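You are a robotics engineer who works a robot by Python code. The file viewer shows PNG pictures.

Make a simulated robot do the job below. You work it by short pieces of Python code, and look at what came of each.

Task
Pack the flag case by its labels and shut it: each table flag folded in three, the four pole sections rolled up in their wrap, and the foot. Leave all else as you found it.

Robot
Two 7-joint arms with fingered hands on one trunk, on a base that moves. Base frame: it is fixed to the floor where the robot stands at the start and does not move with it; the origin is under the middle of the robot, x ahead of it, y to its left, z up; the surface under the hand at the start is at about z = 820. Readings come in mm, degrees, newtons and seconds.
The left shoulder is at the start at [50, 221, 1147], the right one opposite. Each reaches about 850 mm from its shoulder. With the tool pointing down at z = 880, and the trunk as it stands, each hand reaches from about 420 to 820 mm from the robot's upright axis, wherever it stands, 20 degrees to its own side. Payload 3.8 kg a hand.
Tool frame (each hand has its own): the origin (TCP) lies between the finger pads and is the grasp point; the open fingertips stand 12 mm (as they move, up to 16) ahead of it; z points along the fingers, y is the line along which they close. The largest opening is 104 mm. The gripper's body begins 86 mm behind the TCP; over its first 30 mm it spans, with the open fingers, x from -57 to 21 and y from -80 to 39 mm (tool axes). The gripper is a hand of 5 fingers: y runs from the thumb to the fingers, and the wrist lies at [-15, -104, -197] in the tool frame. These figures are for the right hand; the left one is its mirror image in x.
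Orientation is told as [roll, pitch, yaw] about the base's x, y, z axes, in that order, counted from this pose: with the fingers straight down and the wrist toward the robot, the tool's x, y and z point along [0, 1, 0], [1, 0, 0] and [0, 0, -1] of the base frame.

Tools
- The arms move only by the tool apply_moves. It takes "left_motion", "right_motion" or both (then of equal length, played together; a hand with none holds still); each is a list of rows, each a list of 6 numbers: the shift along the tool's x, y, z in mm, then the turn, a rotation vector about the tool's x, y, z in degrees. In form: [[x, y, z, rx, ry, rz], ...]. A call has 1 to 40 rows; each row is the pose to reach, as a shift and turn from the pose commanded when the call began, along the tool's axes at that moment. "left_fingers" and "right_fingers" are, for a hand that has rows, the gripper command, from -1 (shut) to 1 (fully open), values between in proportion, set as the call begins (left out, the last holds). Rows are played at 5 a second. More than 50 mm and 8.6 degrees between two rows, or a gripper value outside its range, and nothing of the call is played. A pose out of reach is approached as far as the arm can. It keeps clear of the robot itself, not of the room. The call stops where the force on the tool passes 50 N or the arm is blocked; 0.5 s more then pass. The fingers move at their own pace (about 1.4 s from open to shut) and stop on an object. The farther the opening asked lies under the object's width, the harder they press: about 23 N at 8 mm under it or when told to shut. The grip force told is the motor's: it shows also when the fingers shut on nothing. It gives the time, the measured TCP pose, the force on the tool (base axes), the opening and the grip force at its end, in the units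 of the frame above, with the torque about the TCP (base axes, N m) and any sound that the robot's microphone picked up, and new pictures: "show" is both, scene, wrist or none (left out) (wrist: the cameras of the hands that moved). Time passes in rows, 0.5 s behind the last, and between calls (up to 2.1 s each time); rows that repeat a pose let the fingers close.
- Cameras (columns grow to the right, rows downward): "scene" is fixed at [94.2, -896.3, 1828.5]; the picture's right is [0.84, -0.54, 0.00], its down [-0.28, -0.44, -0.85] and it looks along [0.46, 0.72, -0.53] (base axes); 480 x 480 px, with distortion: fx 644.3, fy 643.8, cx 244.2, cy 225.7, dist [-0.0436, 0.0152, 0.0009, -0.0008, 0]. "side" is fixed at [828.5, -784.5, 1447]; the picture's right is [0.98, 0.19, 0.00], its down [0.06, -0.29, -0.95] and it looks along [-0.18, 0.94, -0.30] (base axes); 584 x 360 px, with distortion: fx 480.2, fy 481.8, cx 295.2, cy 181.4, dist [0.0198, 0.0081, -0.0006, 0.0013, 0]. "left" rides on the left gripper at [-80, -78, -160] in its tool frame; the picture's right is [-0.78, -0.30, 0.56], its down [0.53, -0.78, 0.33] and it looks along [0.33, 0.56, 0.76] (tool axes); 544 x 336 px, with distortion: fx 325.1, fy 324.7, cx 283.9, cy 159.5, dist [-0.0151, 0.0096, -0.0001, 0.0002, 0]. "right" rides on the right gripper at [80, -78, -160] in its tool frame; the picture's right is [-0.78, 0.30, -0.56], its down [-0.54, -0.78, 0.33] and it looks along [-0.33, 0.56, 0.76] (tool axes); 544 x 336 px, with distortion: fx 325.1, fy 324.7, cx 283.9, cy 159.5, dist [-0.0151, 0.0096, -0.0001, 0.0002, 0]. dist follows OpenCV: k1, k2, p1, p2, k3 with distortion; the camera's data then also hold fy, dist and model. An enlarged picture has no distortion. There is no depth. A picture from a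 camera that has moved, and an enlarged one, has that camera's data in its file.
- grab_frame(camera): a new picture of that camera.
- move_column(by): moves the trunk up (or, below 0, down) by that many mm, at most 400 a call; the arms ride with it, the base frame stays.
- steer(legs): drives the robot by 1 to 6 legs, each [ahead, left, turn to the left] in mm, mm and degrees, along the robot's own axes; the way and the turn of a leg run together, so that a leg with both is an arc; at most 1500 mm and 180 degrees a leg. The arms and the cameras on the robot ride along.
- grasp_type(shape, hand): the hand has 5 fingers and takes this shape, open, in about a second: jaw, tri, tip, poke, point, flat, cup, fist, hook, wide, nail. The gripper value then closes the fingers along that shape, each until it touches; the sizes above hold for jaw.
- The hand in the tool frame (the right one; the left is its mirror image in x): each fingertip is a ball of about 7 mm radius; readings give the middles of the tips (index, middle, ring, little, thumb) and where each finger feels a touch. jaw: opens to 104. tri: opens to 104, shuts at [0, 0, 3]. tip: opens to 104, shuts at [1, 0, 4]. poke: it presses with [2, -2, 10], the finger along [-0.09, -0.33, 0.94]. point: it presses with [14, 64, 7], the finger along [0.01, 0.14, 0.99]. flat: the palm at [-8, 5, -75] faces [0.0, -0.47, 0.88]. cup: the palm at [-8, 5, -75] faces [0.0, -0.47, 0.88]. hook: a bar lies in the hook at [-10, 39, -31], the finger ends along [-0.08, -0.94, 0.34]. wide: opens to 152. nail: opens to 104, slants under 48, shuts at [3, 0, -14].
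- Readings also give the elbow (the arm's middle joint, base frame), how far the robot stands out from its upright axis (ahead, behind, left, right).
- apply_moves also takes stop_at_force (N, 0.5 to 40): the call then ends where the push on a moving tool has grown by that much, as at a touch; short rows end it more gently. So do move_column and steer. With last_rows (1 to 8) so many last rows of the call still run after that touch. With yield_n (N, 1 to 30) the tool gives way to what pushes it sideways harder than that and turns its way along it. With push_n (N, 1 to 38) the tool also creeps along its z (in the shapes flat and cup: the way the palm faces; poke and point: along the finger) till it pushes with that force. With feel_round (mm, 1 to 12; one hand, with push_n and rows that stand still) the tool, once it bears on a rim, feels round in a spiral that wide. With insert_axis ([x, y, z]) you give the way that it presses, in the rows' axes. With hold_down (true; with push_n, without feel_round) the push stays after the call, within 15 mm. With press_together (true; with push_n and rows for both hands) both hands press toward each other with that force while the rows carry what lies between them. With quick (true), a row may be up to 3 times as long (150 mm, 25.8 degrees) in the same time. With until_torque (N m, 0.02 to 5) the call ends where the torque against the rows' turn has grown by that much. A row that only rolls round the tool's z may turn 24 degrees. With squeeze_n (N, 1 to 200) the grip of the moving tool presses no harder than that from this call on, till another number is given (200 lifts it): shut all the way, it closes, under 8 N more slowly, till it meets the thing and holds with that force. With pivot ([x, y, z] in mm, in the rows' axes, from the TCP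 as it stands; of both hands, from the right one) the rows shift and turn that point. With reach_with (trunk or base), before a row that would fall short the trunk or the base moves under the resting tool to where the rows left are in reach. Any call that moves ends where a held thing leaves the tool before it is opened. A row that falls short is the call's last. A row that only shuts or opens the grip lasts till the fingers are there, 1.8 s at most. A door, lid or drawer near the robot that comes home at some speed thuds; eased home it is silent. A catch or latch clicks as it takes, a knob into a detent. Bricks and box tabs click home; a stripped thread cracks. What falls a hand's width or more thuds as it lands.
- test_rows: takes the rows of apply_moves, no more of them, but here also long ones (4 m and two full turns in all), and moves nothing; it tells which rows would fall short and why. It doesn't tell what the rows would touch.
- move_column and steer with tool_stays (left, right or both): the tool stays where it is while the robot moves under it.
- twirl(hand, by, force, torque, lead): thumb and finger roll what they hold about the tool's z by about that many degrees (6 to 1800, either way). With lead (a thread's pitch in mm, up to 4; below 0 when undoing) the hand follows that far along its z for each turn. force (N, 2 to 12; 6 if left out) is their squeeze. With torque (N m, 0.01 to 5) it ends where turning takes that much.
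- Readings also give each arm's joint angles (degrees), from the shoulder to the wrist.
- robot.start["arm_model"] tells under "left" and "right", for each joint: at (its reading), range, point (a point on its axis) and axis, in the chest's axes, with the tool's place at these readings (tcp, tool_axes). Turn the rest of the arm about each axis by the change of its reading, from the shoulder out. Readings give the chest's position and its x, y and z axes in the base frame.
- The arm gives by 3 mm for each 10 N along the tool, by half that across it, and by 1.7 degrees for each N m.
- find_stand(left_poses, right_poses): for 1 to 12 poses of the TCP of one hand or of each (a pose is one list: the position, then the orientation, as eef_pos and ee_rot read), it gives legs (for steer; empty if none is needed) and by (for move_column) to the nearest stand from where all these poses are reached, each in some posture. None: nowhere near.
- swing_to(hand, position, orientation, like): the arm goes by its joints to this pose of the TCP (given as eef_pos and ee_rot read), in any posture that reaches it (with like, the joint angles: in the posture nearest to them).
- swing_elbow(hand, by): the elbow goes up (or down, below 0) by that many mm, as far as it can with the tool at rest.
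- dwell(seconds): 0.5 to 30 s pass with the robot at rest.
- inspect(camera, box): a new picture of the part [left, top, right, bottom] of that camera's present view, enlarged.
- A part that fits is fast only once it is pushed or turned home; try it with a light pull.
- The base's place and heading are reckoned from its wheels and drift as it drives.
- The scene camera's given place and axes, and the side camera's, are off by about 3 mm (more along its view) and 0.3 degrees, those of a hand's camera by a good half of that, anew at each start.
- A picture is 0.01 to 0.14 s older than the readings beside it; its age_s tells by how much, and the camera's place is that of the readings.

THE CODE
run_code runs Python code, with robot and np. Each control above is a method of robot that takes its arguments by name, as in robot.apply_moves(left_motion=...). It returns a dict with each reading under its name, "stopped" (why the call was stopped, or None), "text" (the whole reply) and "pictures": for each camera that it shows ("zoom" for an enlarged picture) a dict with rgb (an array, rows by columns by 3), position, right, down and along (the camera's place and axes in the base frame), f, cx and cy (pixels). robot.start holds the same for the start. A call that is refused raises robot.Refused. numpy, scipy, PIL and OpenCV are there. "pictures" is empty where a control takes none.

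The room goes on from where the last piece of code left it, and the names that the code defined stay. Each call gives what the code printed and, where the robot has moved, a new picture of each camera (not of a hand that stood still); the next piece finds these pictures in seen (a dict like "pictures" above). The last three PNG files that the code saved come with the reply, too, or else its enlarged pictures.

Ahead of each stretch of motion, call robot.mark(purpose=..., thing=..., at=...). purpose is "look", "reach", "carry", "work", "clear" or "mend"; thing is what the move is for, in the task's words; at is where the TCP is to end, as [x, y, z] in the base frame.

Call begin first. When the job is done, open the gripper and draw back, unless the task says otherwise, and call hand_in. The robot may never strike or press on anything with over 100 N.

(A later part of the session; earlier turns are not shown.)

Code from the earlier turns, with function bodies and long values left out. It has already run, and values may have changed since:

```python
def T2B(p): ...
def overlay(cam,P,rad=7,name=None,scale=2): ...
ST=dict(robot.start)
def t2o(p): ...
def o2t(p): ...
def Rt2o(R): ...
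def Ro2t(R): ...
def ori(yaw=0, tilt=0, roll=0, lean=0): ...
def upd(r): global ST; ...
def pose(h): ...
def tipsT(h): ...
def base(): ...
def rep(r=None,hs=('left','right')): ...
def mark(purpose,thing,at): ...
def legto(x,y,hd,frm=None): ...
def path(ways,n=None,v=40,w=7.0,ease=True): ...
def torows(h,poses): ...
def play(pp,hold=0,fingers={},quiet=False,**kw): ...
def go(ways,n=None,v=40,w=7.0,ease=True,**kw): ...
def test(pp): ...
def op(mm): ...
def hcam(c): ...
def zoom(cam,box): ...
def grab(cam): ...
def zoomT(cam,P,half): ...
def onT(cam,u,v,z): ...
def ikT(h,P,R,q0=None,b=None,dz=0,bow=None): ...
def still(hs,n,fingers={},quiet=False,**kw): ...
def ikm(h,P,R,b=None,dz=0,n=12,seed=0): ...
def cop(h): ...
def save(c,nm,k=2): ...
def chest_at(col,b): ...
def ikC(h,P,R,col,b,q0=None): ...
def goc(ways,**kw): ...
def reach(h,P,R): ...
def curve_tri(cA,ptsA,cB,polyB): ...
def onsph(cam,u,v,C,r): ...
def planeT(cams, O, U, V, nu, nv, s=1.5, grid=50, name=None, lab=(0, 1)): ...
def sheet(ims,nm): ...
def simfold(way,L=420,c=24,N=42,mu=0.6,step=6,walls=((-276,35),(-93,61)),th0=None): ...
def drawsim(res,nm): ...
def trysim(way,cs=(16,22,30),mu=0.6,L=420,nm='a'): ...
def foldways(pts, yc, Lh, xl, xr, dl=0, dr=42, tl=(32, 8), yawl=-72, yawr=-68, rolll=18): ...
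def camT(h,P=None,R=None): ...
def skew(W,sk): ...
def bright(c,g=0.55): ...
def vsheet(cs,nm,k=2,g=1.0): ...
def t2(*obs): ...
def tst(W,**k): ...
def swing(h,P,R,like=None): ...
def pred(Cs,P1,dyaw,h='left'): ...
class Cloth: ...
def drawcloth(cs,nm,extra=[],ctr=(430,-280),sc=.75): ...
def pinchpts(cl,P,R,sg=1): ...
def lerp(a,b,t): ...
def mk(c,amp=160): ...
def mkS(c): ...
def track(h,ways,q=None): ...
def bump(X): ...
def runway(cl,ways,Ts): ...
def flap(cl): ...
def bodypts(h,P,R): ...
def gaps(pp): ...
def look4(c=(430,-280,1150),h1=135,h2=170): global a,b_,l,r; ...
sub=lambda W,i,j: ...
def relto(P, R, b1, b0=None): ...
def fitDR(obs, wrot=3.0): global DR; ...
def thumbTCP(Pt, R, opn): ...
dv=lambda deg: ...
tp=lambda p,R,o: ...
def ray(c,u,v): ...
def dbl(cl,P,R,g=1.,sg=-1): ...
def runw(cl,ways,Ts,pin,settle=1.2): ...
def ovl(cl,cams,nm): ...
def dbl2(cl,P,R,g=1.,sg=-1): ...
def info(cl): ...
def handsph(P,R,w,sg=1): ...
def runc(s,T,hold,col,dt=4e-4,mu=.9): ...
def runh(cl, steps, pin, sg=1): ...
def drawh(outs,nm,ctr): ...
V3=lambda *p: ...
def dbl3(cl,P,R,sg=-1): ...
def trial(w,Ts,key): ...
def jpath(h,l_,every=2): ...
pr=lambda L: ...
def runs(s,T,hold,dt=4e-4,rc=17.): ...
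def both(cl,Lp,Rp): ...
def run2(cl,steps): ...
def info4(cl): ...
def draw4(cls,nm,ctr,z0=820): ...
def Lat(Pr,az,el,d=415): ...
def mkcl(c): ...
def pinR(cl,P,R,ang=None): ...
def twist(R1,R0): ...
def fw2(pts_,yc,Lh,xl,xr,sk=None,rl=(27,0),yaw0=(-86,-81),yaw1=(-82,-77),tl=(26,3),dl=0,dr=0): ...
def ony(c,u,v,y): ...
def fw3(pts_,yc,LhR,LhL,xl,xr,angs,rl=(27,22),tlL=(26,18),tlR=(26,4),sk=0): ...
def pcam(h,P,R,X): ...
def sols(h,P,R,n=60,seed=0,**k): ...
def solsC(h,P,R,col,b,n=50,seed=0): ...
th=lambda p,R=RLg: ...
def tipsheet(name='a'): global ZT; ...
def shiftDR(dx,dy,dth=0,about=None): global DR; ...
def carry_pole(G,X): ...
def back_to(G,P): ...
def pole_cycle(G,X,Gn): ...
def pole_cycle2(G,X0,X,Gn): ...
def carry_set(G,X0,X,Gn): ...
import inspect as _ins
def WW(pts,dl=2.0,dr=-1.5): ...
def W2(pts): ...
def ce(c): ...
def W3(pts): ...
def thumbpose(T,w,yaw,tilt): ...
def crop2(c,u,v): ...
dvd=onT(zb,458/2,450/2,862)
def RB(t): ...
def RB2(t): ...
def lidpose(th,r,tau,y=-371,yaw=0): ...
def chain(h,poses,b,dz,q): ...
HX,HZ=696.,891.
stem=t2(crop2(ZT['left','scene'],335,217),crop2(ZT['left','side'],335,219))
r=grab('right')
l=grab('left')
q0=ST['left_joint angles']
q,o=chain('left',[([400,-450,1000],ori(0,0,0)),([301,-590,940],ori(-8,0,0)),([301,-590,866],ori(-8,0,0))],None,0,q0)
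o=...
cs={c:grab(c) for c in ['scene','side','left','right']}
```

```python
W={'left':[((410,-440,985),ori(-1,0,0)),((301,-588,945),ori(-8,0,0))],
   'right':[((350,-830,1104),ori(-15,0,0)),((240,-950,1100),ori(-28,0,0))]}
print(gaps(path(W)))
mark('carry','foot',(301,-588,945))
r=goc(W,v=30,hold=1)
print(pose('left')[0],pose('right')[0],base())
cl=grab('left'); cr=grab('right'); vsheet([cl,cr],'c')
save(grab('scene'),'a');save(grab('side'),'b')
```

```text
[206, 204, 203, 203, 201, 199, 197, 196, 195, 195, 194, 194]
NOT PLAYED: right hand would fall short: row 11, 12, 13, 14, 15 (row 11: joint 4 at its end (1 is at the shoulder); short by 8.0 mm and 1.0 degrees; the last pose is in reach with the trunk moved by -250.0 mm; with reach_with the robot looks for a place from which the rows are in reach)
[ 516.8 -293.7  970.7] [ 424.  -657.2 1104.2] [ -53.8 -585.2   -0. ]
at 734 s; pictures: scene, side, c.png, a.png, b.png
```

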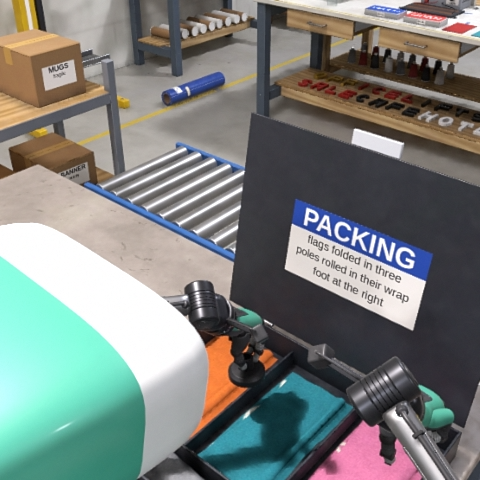

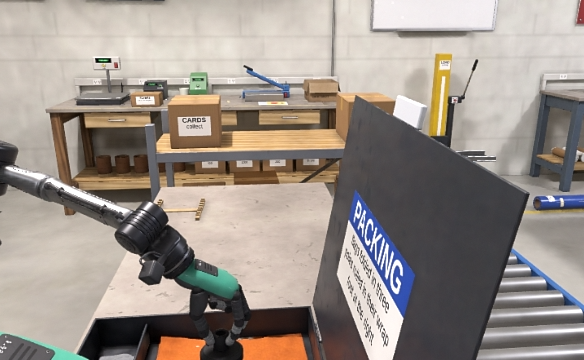

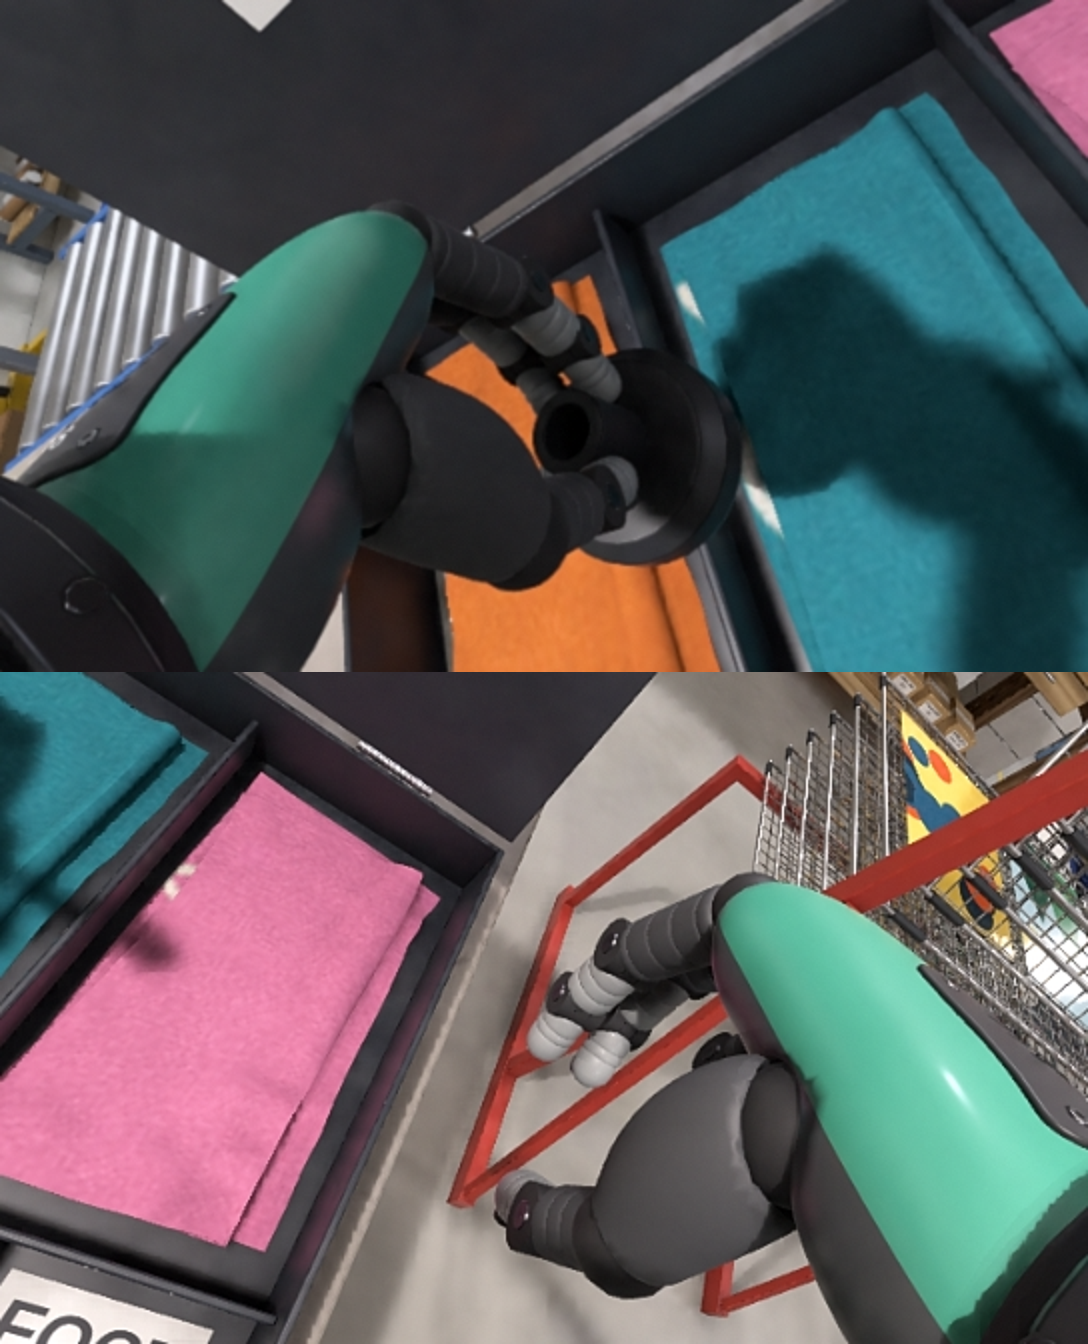

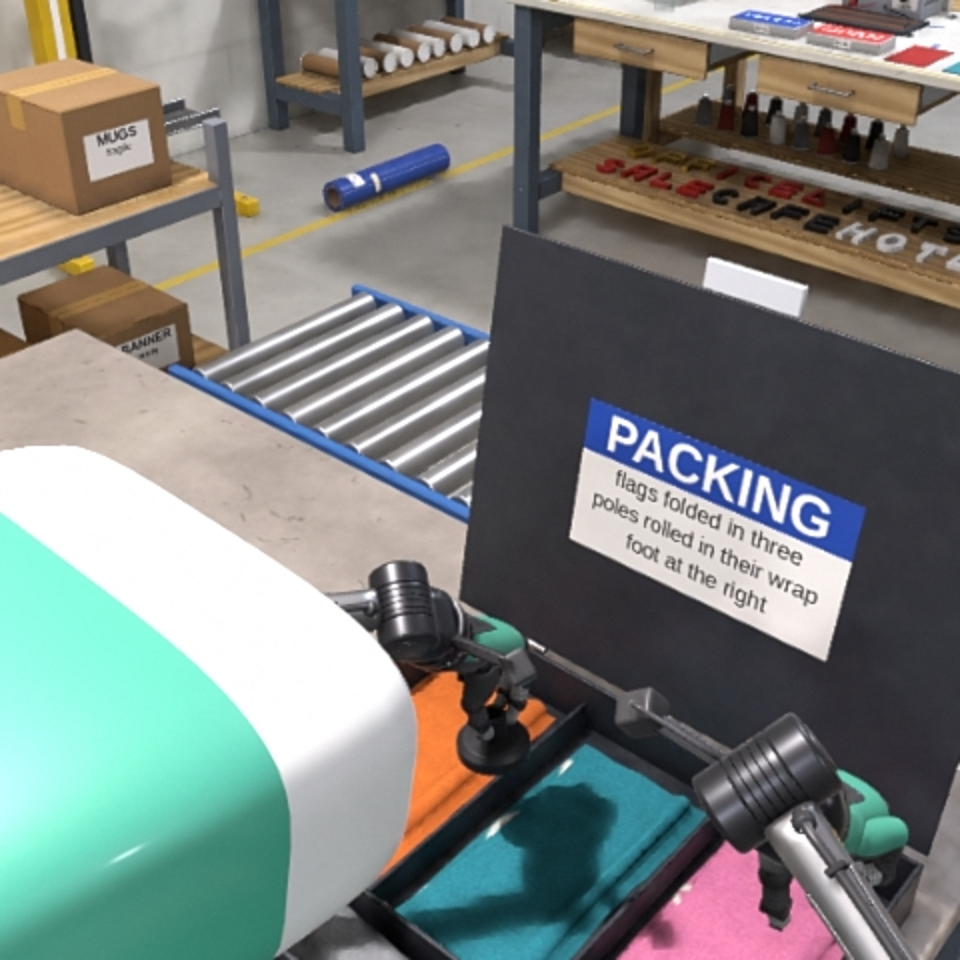

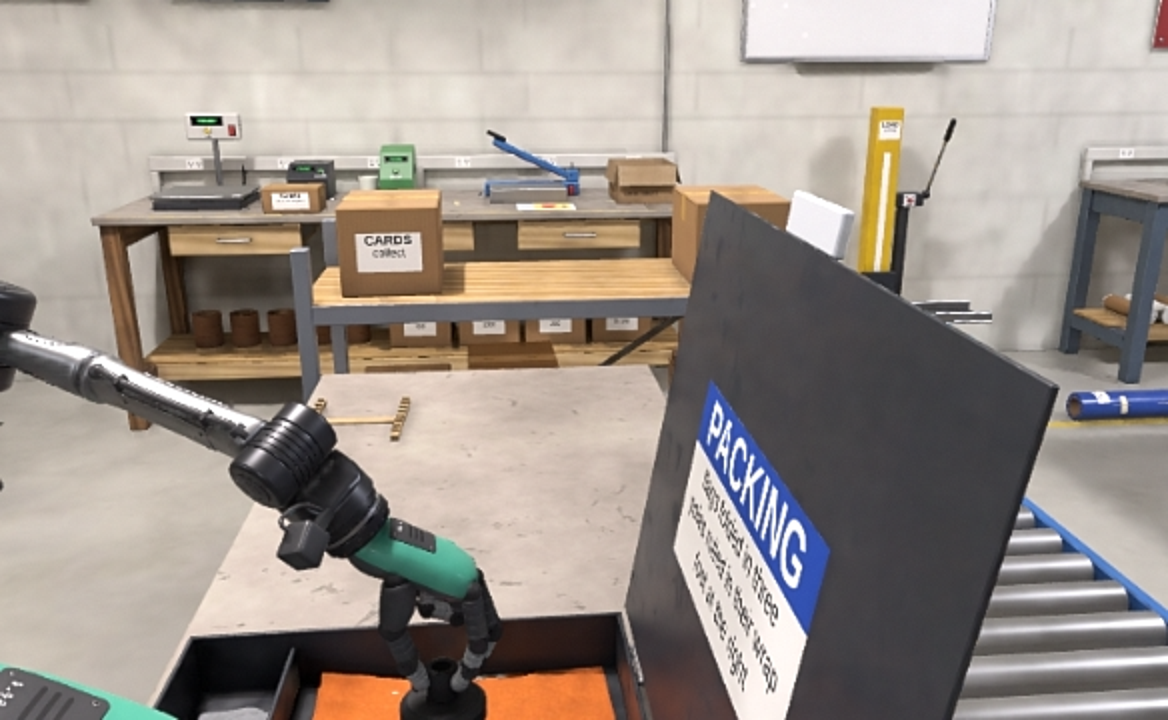

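```python
W={'left':[((410,-440,985),ori(-1,0,0)),((301,-588,945),ori(-8,0,0))],
   'right':[((360,-830,1075),ori(-12,0,0)),((290,-950,1010),ori(-22,0,0))]}
print(gaps(path(W)))
mark('carry','foot',(301,-588,945))
r=goc(W,v=30,hold=1)
print(pose('left')[0],pose('right')[0],base())
if r:
    cl=grab('left'); cr=grab('right'); vsheet([cl,cr],'c')
```

```text
[206, 203, 201, 198, 194, 189, 183, 178, 172, 165, 159, 156]
  | left_touch: [[-7.2, 12.6, 3.6], [6.1, 15.5, 3.8], -, -, [-0.6, -10.4, 3.1]]
  | left joints allow a turn about the tool's z of: [240.0, -50.0]
  | right joints allow a turn about the tool's z of: [100.0, -40.0]
left P [ 301.1 -590.6  943.9] rpy [ 0.  0. -8.] F [0.6, -0.2, -5.4] w 17.4 g 22.4 q [42, 32, -82, 118, 10, -83, 77]
right P [ 289.1 -951.4 1010.4] rpy [  0.3  -0.1 -22.1] F [0.1, -0.6, -0.3] w 32.3 g 0.1 q [26, 101, -58, 136, 29, -52, 90]
base [ -53.8 -585.2   -0. ] chest [ -79.5 -586.7 1341.9] bow 0.4 t 738.0
[ 301.1 -590.6  943.9] [ 289.1 -951.4 1010.4] [ -53.8 -585.2   -0. ]
at 738 s; pictures: scene, right, left, side, c.png
```

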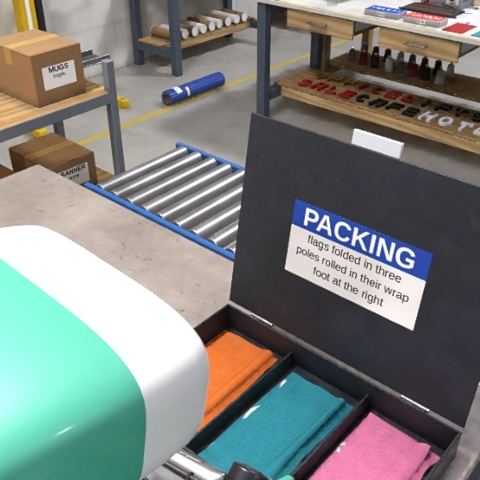

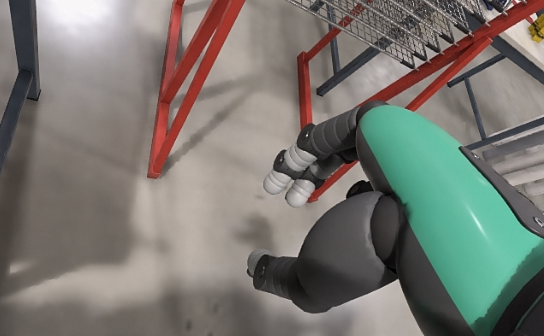

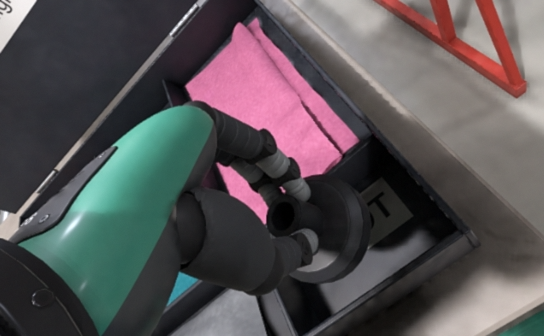

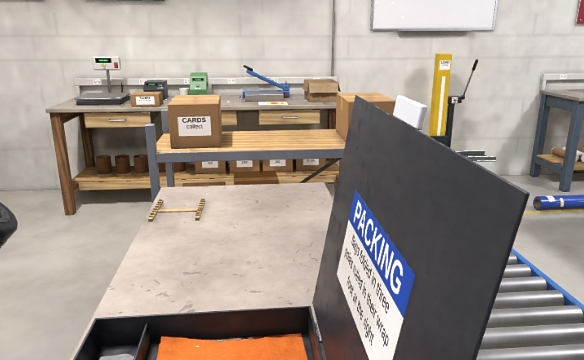

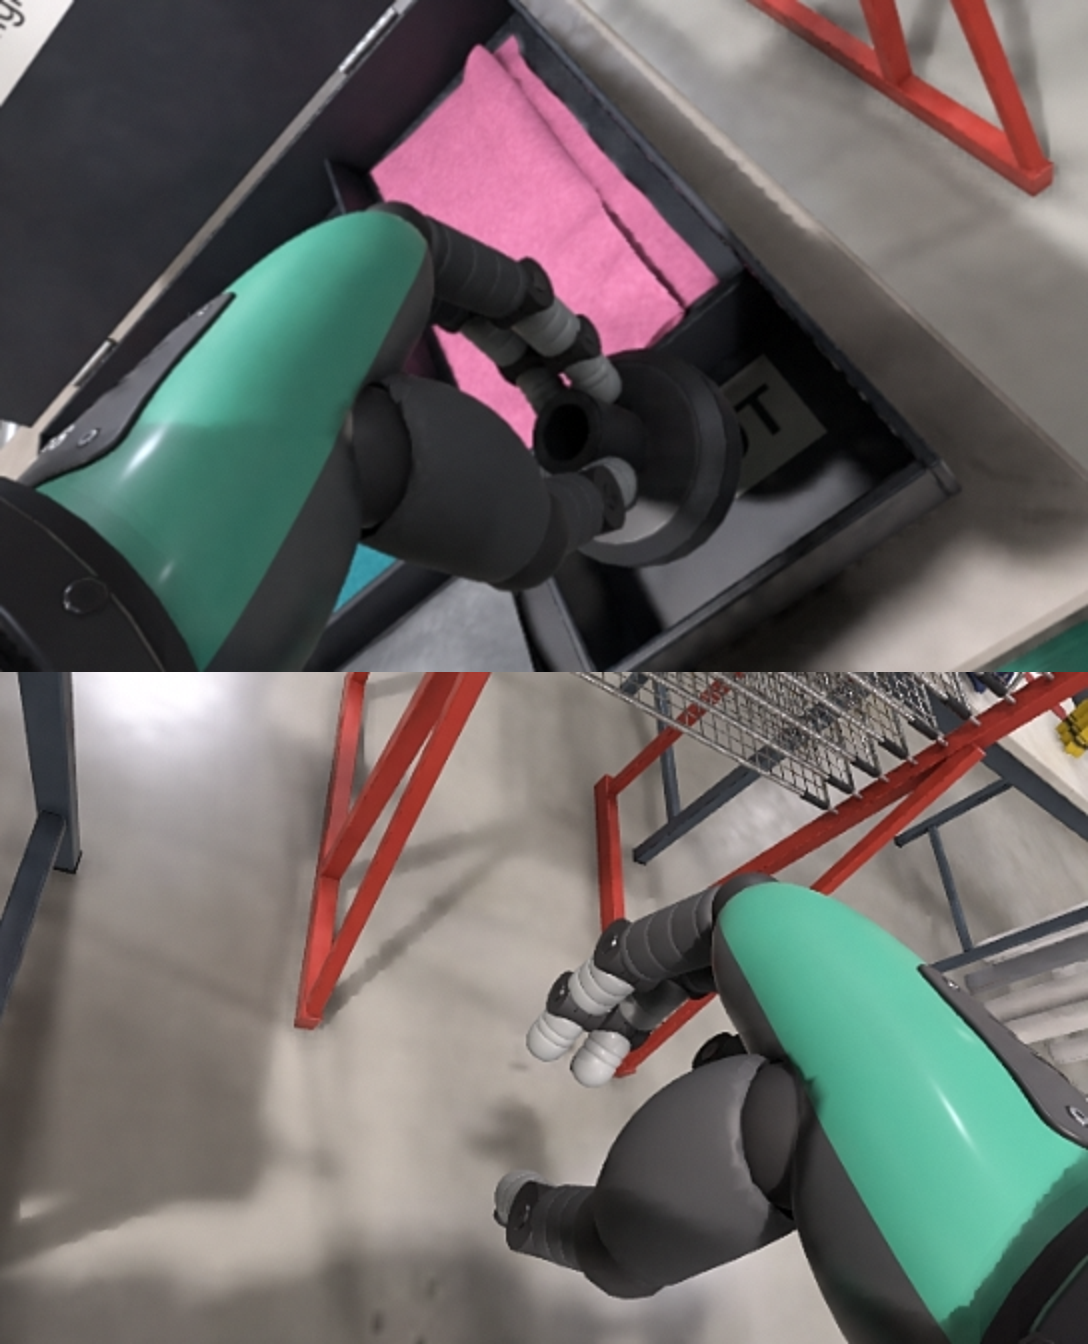

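```python
for nm,(u,v,z) in {'front right outer corner top':(950,462,888),'front rim':(620,660,888),'div right end':(745,272,862),'div':(690,310,862),'side div':(530,600,862),'side div2':(560,660,862),'back right':(520,5,888),'div far':(328,162,862)}.items():
    print(nm,onT(cl,u/2,v/2,z).round(1))
a=np.linspace(0,2*np.pi,24,endpoint=False)
P0=pose('left')[0]
pts=[(P0[0]+36*np.cos(t),P0[1]+36*np.sin(t),P0[2]-38.5) for t in a]+[(300+36*np.cos(t),-590+36*np.sin(t),828) for t in a]
pts+=[(253,y,888) for y in np.arange(-654,-500,10)]+[(346,y,862) for y in np.arange(-654,-500,10)]+[(x,-654,888) for x in np.arange(253,400,10)]+[(x,-525,862) for x in np.arange(253,350,10)]
c2=dict(cl);c2['rgb']=(255*(cl['rgb']/255.)**.6).astype(np.uint8)
overlay(c2,np.array([T2B(p) for p in pts]),rad=1,name='a.png',scale=3)
```

```text
front right outer corner top [ 251.5 -664.3  888. ]
front rim [ 256.8 -541.   888. ]
div right end [ 359.3 -655.3  862. ]
div [ 362.1 -627.5  862. ]
side div [ 301.4 -499.1  862. ]
side div2 [ 274.4 -502.1  862. ]
back right [ 584.1 -658.5  888. ]
div far [ 677.3 -470.7  862. ]
at 738 s; pictures: a.png
```

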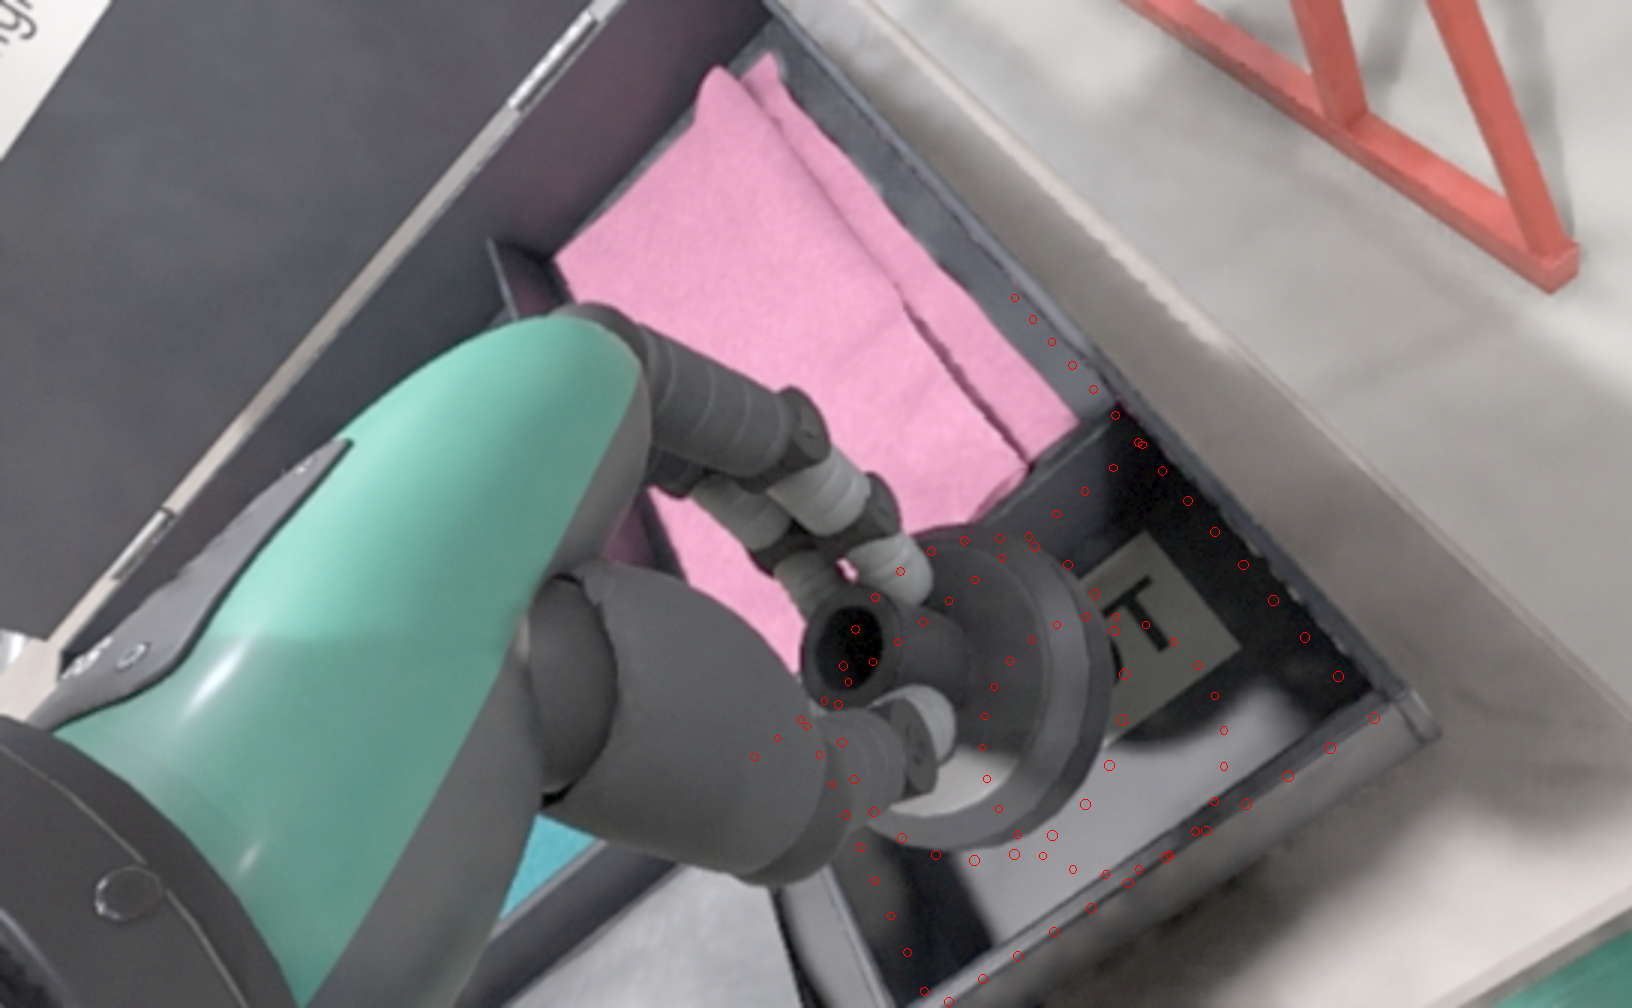

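```python
print(tipsT('left').round(1))
mark('carry','foot',(306,-588,866))
r=goc({'left':[((306,-588,925),ori(-20,0,0)),((306,-588,900),ori(-24,0,0)),((306,-588,873),ori(-24,0,0))]},v=14,w=5,hold=1)
cl=grab('left'); save(cl,'a')
```

```text
[[ 315.1 -601.5  940.6]
 [ 321.6 -584.9  939.3]
 [ 300.9 -565.7 1008.9]
 [ 301.6 -553.6 1014.8]
 [ 286.1 -589.1  941.5]]
  | left_touch: [[-7.0, 12.5, 3.6], [6.2, 15.7, 3.1], -, -, [0.1, -9.8, 2.8]]
  | left joints allow a turn about the tool's z of: [50.0, -90.0]
left P [ 306.7 -586.6  872.8] rpy [ -0.    0.1 -23.9] F [0.4, 0.4, -5.9] w 17.4 g 21.4 q [41, 34, -88, 108, 9, -60, 66]
base [ -53.8 -585.2   -0. ] chest [ -80.6 -584.9 1343.3] bow 0.4 t 740.2
at 740 s; pictures: scene, left, side, a.png
```

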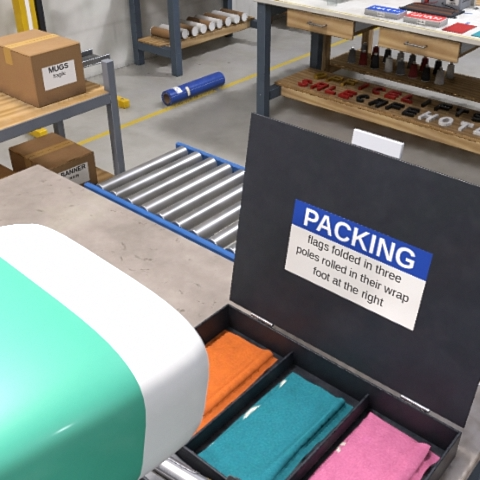

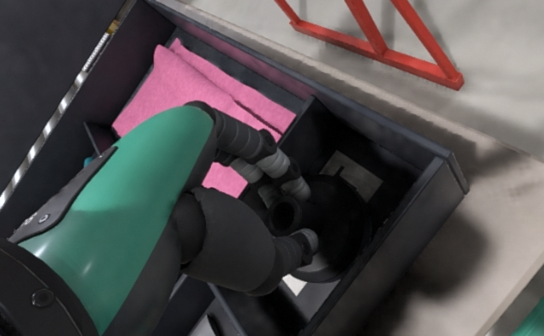

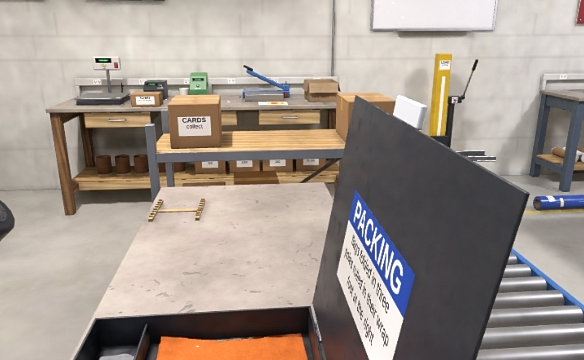

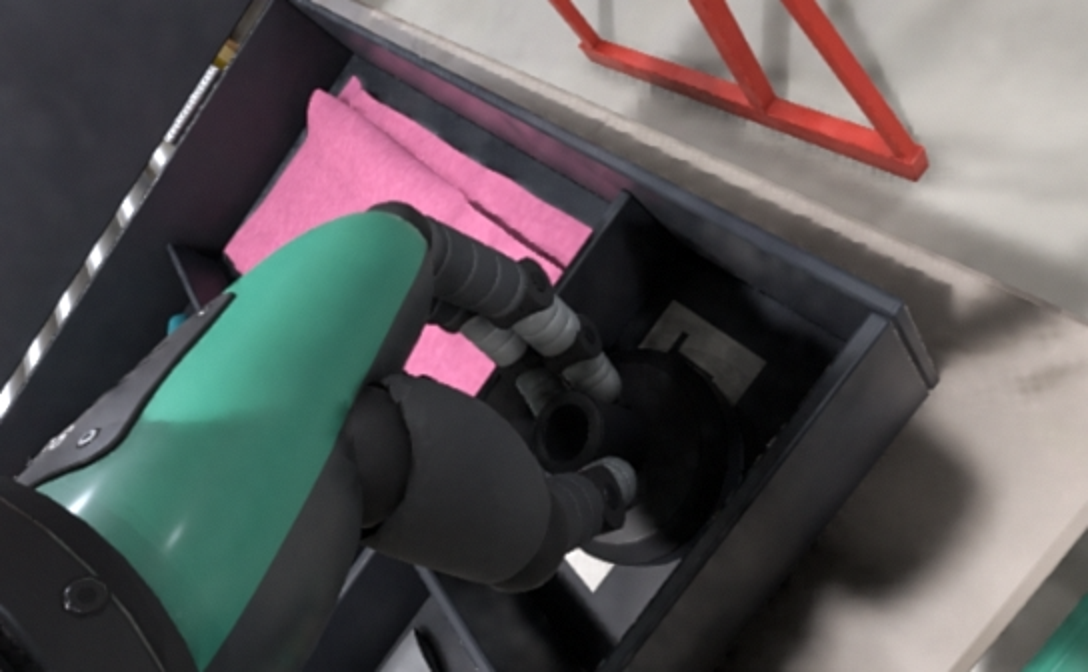

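```python
r=upd(robot.apply_moves(left_motion=[[0,0,1.5*i,0,0,0] for i in range(1,10)],stop_at_force=2.5)); rep(r,['left'])
print(r['stopped'])
```

```text
STOPPED stopped in row 8 (left hand): the force on the tool changed by as much as was asked; the commanded pose now lies on the row's line, as far along as the tool got
  | left_touch: [[-5.4, 11.4, 3.6], [8.3, 13.9, 3.0], -, -, [1.8, -9.8, 2.7]]
  | left joints allow a turn about the tool's z of: [50.0, -100.0]
  | stopped in row 8 (left hand): the force on the tool changed by as much as was asked; the commanded pose now lies on the row's line, as far along as the tool got
left P [ 306.5 -587.5  865.8] rpy [  0.    0.  -23.9] F [-0.1, -0.8, -2.6] w 17.6 g 21.5 q [41, 34, -88, 107, 8, -60, 66]
base [ -53.8 -585.2   -0. ] chest [ -80.8 -584.9 1343.2] bow 0.4 t 742.3
stopped in row 8 (left hand): the force on the tool changed by as much as was asked; the commanded pose now lies on the row's line, as far along as the tool got
at 742 s; pictures: scene, left, side
```

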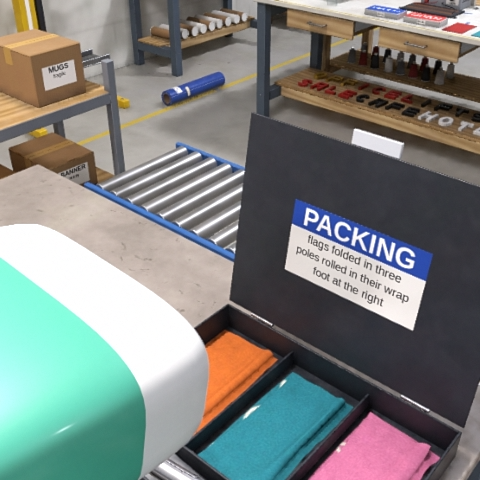

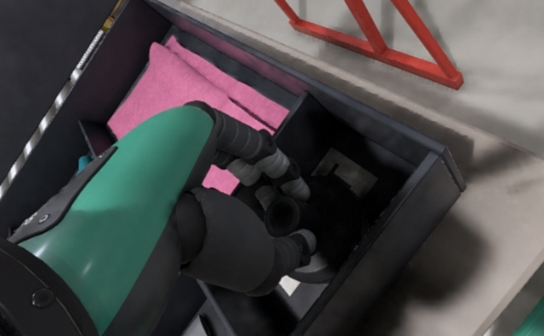

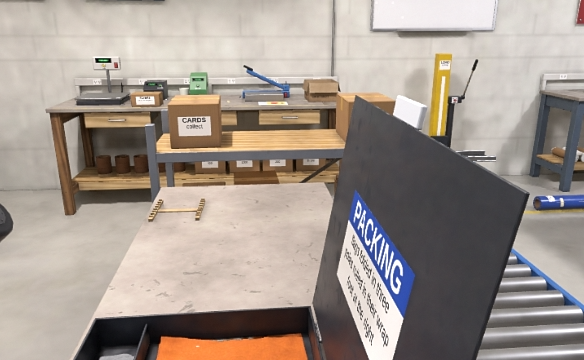

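```python
mark('clear','foot',(320,-500,1000))
r=still(['left'],3,fingers={'left':op(35)})
P=pose('left')[0]
if not r['stopped']:
    r=goc({'left':[((P[0]+1,P[1],895),ori(-24,0,0)),((P[0]+2,P[1]+8,935),ori(-22,2,0)),((325,-470,1010),ori(-12,6,0))]},v=25,w=5,hold=1)
cl=grab('left'); c2=dict(cl);c2['rgb']=(255*(cl['rgb']/255.)**.6).astype(np.uint8); save(c2,'a',3)
```

```text
| left_mean force: [-1.6, -0.13, 0.21]
  | left_touch: [-, [10.2, 46.4, -4.6], -, -, -]
  | right_mean force: [-0.03, 0.02, 0.03]
  | left joints allow a turn about the tool's z of: [50.0, -100.0]
left P [ 304.7 -587.7  864.3] rpy [  0.    0.  -23.9] F [-3.7, -1.1, 0.8] w 36.3 g 0.1 q [40, 34, -88, 107, 8, -60, 66]
base [ -53.8 -585.2   -0. ] chest [ -81.3 -585.2 1344.3] bow 0.3 t 744.2
  | left joints allow a turn about the tool's z of: [240.0, -100.0]
left P [ 327.8 -470.7 1010.7] rpy [ -0.2  -6.2 -12.3] F [-0.6, -0.4, 1.0] w 35.3 g 0.0 q [46, 60, -76, 135, 17, -68, 70]
base [ -53.8 -585.2   -0. ] chest [ -80.7 -585.1 1343.8] bow 0.3 t 746.8
at 747 s; pictures: scene, left, side, a.png
```

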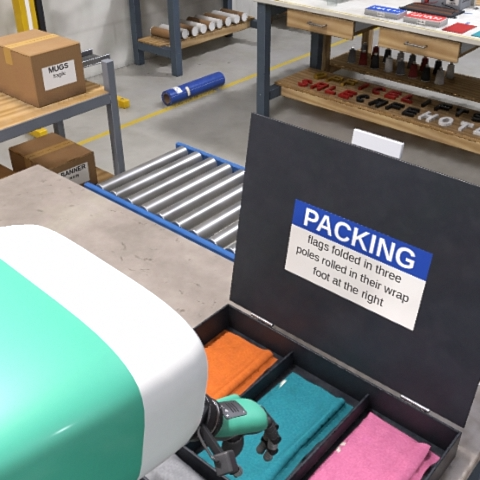

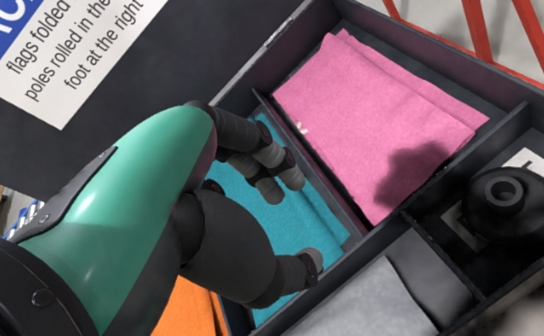

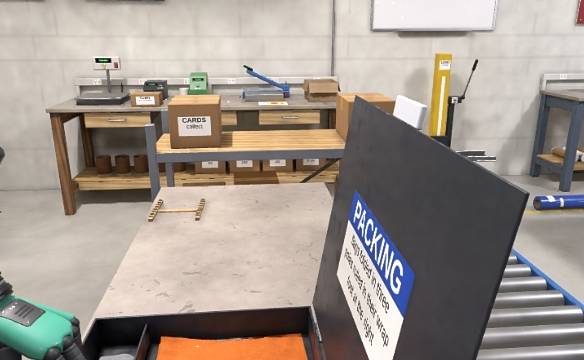

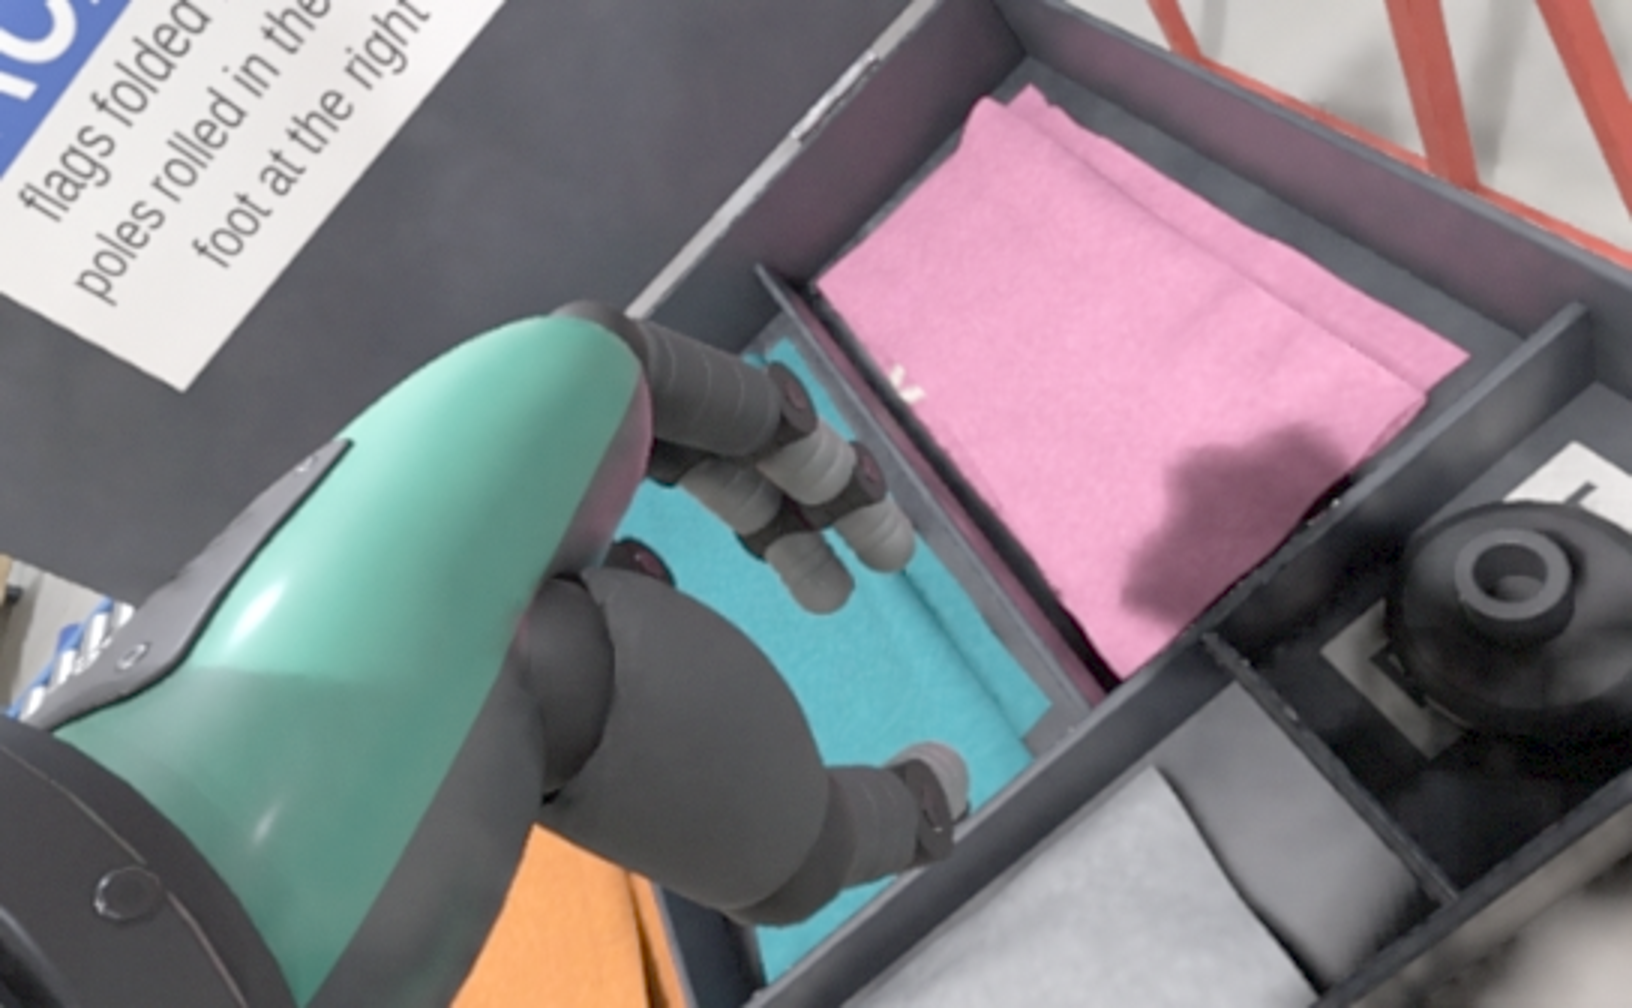

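```python
z1=zoomT('side',(778,-371,1345),50); save(z1,'a',1)
z2=zoomT('scene',(778,-371,1345),50); save(z2,'b',1)
z3=zoomT('side',(775,-660,1330),40); save(z3,'c',1)
print(z1['rgb'].shape,z2['rgb'].shape,z3['rgb'].shape)
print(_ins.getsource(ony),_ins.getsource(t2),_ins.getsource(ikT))
print(ST['left_joints'] if 'left_joints' in ST else [k for k in ST])
```

```text
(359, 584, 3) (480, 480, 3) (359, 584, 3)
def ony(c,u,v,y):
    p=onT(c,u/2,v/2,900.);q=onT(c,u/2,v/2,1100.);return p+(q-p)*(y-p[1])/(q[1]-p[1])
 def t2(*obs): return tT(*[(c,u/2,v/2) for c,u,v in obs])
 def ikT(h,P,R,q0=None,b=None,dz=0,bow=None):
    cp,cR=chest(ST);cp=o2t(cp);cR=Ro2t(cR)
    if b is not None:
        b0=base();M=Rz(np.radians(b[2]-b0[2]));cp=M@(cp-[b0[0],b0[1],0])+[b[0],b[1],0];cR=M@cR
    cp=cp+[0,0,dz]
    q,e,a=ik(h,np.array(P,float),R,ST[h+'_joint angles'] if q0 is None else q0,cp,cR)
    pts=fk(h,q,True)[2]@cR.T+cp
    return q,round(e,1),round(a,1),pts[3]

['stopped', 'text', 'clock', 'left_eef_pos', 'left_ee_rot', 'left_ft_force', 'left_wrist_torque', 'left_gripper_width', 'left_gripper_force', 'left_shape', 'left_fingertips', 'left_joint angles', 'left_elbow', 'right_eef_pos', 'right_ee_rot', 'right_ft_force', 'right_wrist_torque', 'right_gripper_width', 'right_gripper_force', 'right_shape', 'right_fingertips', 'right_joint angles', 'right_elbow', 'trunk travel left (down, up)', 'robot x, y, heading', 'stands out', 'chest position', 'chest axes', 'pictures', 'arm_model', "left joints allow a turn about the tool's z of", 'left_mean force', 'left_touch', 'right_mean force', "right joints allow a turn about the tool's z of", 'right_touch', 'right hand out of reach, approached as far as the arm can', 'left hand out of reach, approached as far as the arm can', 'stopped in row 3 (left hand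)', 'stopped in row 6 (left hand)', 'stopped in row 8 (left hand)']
at 747 s; pictures: a.png, b.png, c.png
```

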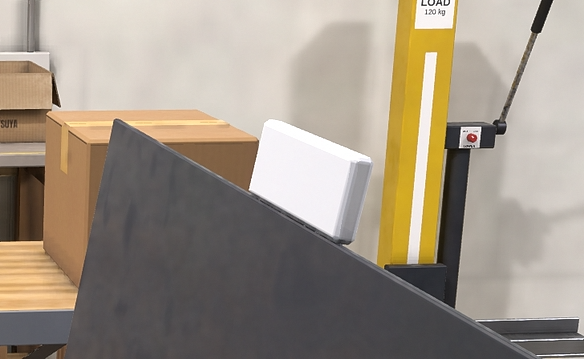

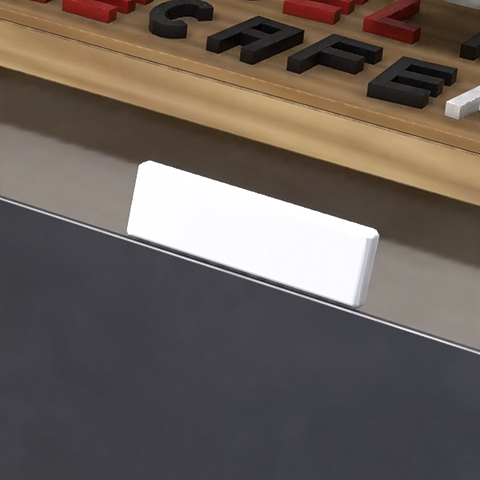

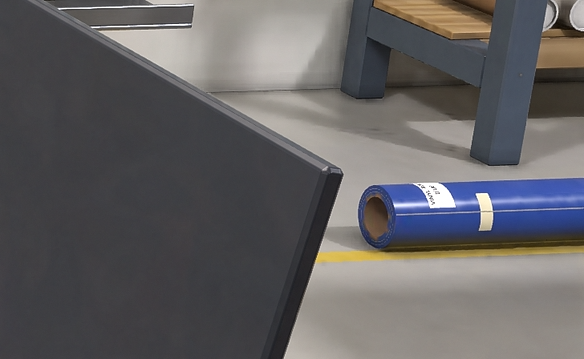

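```python
def rn(p,th=100.):
    d=np.array([p[0]-HX,p[2]-HZ]);t=np.radians(th)
    return np.array([d@[-np.cos(t),np.sin(t)],d@[np.sin(t),np.cos(t)]]).round(1)
for nm,c,u,v,y in [('panel in',z3,320,168,-663),('panel out',z3,343,172,-663),('panel in low',z3,262,355,-663),('panel far in',z1,114,120,-82),('tab in top',z1,353,155,-420),('tab out top',z1,373,161,-420),('tab in bot',z1,331,238,-420),('tab out bot',z1,352,243,-420),('tab far in top',z1,266,120,-322)]:
    p=ony(c,2*u,2*v,y);print(nm,p.round(1),rn(p))
print('tab corners', t2((z1,2*354,2*156),(z2,2*367,2*233)), t2((z1,2*266,2*120),(z2,2*140,2*163)))
print(ST['stands out'],ST['trunk travel left (down, up)'])
q=np.array(ST['left_joint angles'])
appr=[((420,-440,1110),ori(-8,16,0)),((540,-400,1240),ori(-4,29,0)),((670,-375,1350),ori(0,42,0)),((735,-371,1368),ori(0,45,0)),lidpose(100.5,478,45),lidpose(100.5,447,45)]
q1,out=chain('left',appr,base(),0,q)
for o in out: print(o)
for bx in (-215,-235):
    print(bx)
    arc=[lidpose(th,r,tau) for th,r,tau in [(80,447,45),(70,455,42),(60,463,40),(50,467,40),(40,466,42),(30,464,46),(20,462,51),(10,460,56),(0,458,60)]]
    q2,out=chain('left',arc,(bx,-585,0),0,q1)
    for o in out: print(o)
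```

```text
panel in [ 774.5 -663.  1333.4] [449.3   0.5]
panel out [ 778.6 -663.  1332.5] [449.2   4.6]
panel in low [ 769.2 -663.  1300.5] [416.   1.]
panel far in [ 773.4  -82.  1331.1] [446.8  -0.2]
tab in top [ 780.7 -420.  1361.8] [478.4   1.7]
tab out top [ 787.7 -420.  1359.7] [477.5   8.9]
tab in bot [ 775.3 -420.  1333.9] [450.    1.2]
tab out bot [ 782.7 -420.  1332.1] [449.4   8.8]
tab far in top [ 780.6 -322.  1361.1] [477.6   1.7]
tab corners (array([ 781.7, -418.8, 1361.6]), [0.3, 0.3]) (array([ 780.8, -322.1, 1361.6]), [0.5, 0.5])
[439.0, 392.0, 524.0, 583.0] [-413.0, 43.0]
([54, 61, -66, 129, 26, -66, 64], np.float64(0.0), np.float64(0.0), [99, -122, 1256])
([66, 55, -59, 112, 30, -61, 55], np.float64(0.0), np.float64(0.0), [136, -139, 1280])
([77, 38, -56, 82, 24, -50, 46], np.float64(0.0), np.float64(0.0), [200, -201, 1303])
([82, 27, -56, 59, 25, -38, 39], np.float64(0.0), np.float64(0.0), [229, -252, 1323])
([90, 13, -57, 27, 34, -25, 25], np.float64(0.0), np.float64(0.0), [249, -323, 1360])
([85, 17, -57, 36, 27, -26, 34], np.float64(0.0), np.float64(0.0), [245, -302, 1333])
-215
([86, 16, -57, 34, 28, -25, 32], np.float64(0.0), np.float64(0.0), [85, -306, 1336])
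([74, 33, -54, 72, 22, -44, 43], np.float64(0.0), np.float64(0.0), [49, -222, 1290])
([65, 45, -51, 95, 20, -53, 51], np.float64(0.0), np.float64(0.0), [7, -173, 1266])
([54, 55, -49, 113, 13, -56, 60], np.float64(0.0), np.float64(0.0), [-42, -137, 1249])
([38, 62, -47, 125, -2, -55, 72], np.float64(0.0), np.float64(0.0), [-92, -115, 1234])
([18, 64, -44, 129, -26, -53, 87], np.float64(0.0), np.float64(0.0), [-138, -110, 1211])
([1, 58, -41, 122, -55, -50, 102], np.float64(0.0), np.float64(0.0), [-179, -126, 1173])
([-4, 50, -45, 108, -82, -51, 121], np.float64(0.0), np.float64(0.0), [-197, -155, 1138])
([5, 43, -60, 86, -94, -61, 138], np.float64(0.0), np.float64(0.0), [-167, -185, 1113])
-235
([95, 4, -103, 5, 93, -12, 10], np.float64(11.0), np.float64(0.4), [70, -374, 1361])
([144, 10, -147, 78, -6, -10, -172], np.float64(294.1), np.float64(36.3), [-30, -330, 1562])
([162, 11, -147, 113, -9, -25, -172], np.float64(361.0), np.float64(38.0), [-109, -323, 1611])
([169, 13, -147, 134, -14, -38, -172], np.float64(375.8), np.float64(42.8), [-143, -312, 1621])
([170, 20, -147, 144, -19, -54, -172], np.float64(399.8), np.float64(51.2), [-148, -277, 1614])
([88, 91, -94, 131, 25, -21, -172], np.float64(159.8), np.float64(121.0), [-201, -71, 1340])
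([120, 58, -147, 130, -44, -70, -172], np.float64(238.5), np.float64(58.6), [-66, -123, 1405])
([96, 30, -147, 113, -33, -101, -172], np.float64(195.4), np.float64(50.0), [38, -229, 1347])
([72, 21, -147, 85, -28, -105, -172], np.float64(104.8), np.float64(37.3), [33, -274, 1231])
at 747 s; pictures: none, as the robot has not moved
```

```python
Pg,Rg=lidpose(100.3,447,45)
mark('reach','lid of the flag case',Pg)
W={'left':[((420,-440,1110),ori(-8,16,0)),((540,-400,1240),ori(-4,29,0)),((670,-375,1350),ori(0,42,0)),((730,-371,1370),ori(0,45,0)),lidpose(99.3,481,45)]}
r=goc(W,v=40,fingers={'left':op(60)},hold=1)
if r:
    print(tipsT('left').round(1),[rn(p) for p in tipsT('left')])
    cl=grab('left');save(cl,'a')
    z1=zoomT('side',(760,-371,1365),90); overlay(z1,np.array([T2B(p) for p in tipsT('left')]),rad=7,name='b.png',scale=2)
    z2=zoomT('scene',(760,-371,1365),90); overlay(z2,np.array([T2B(p) for p in tipsT('left')]),rad=7,name='c.png',scale=2)
```

```text
| left joints allow a turn about the tool's z of: [0.0, -40.0]
left P [ 771.8 -368.8 1365. ] rpy [  0.4 -44.7  -0.2] F [0.1, -0.4, -0.7] w 57.3 g 0.1 q [89, 18, -60, 38, 32, -29, 32]
base [ -53.8 -585.2   -0. ] chest [ -80.7 -585.6 1341.9] bow 0.4 t 750.8
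[[ 800.5 -376.9 1387.7]
 [ 800.9 -360.5 1388.1]
 [ 728.1 -344.3 1398.7]
 [ 722.7 -333.5 1402.8]
 [ 745.6 -368.6 1335.7]] [array([507.3,  16.6]), array([507.7,  17. ]), array([505.6, -56.6]), array([508.6, -62.5]), array([446.6, -28.4])]
at 751 s; pictures: scene, left, side, a.png, b.png, c.png
```

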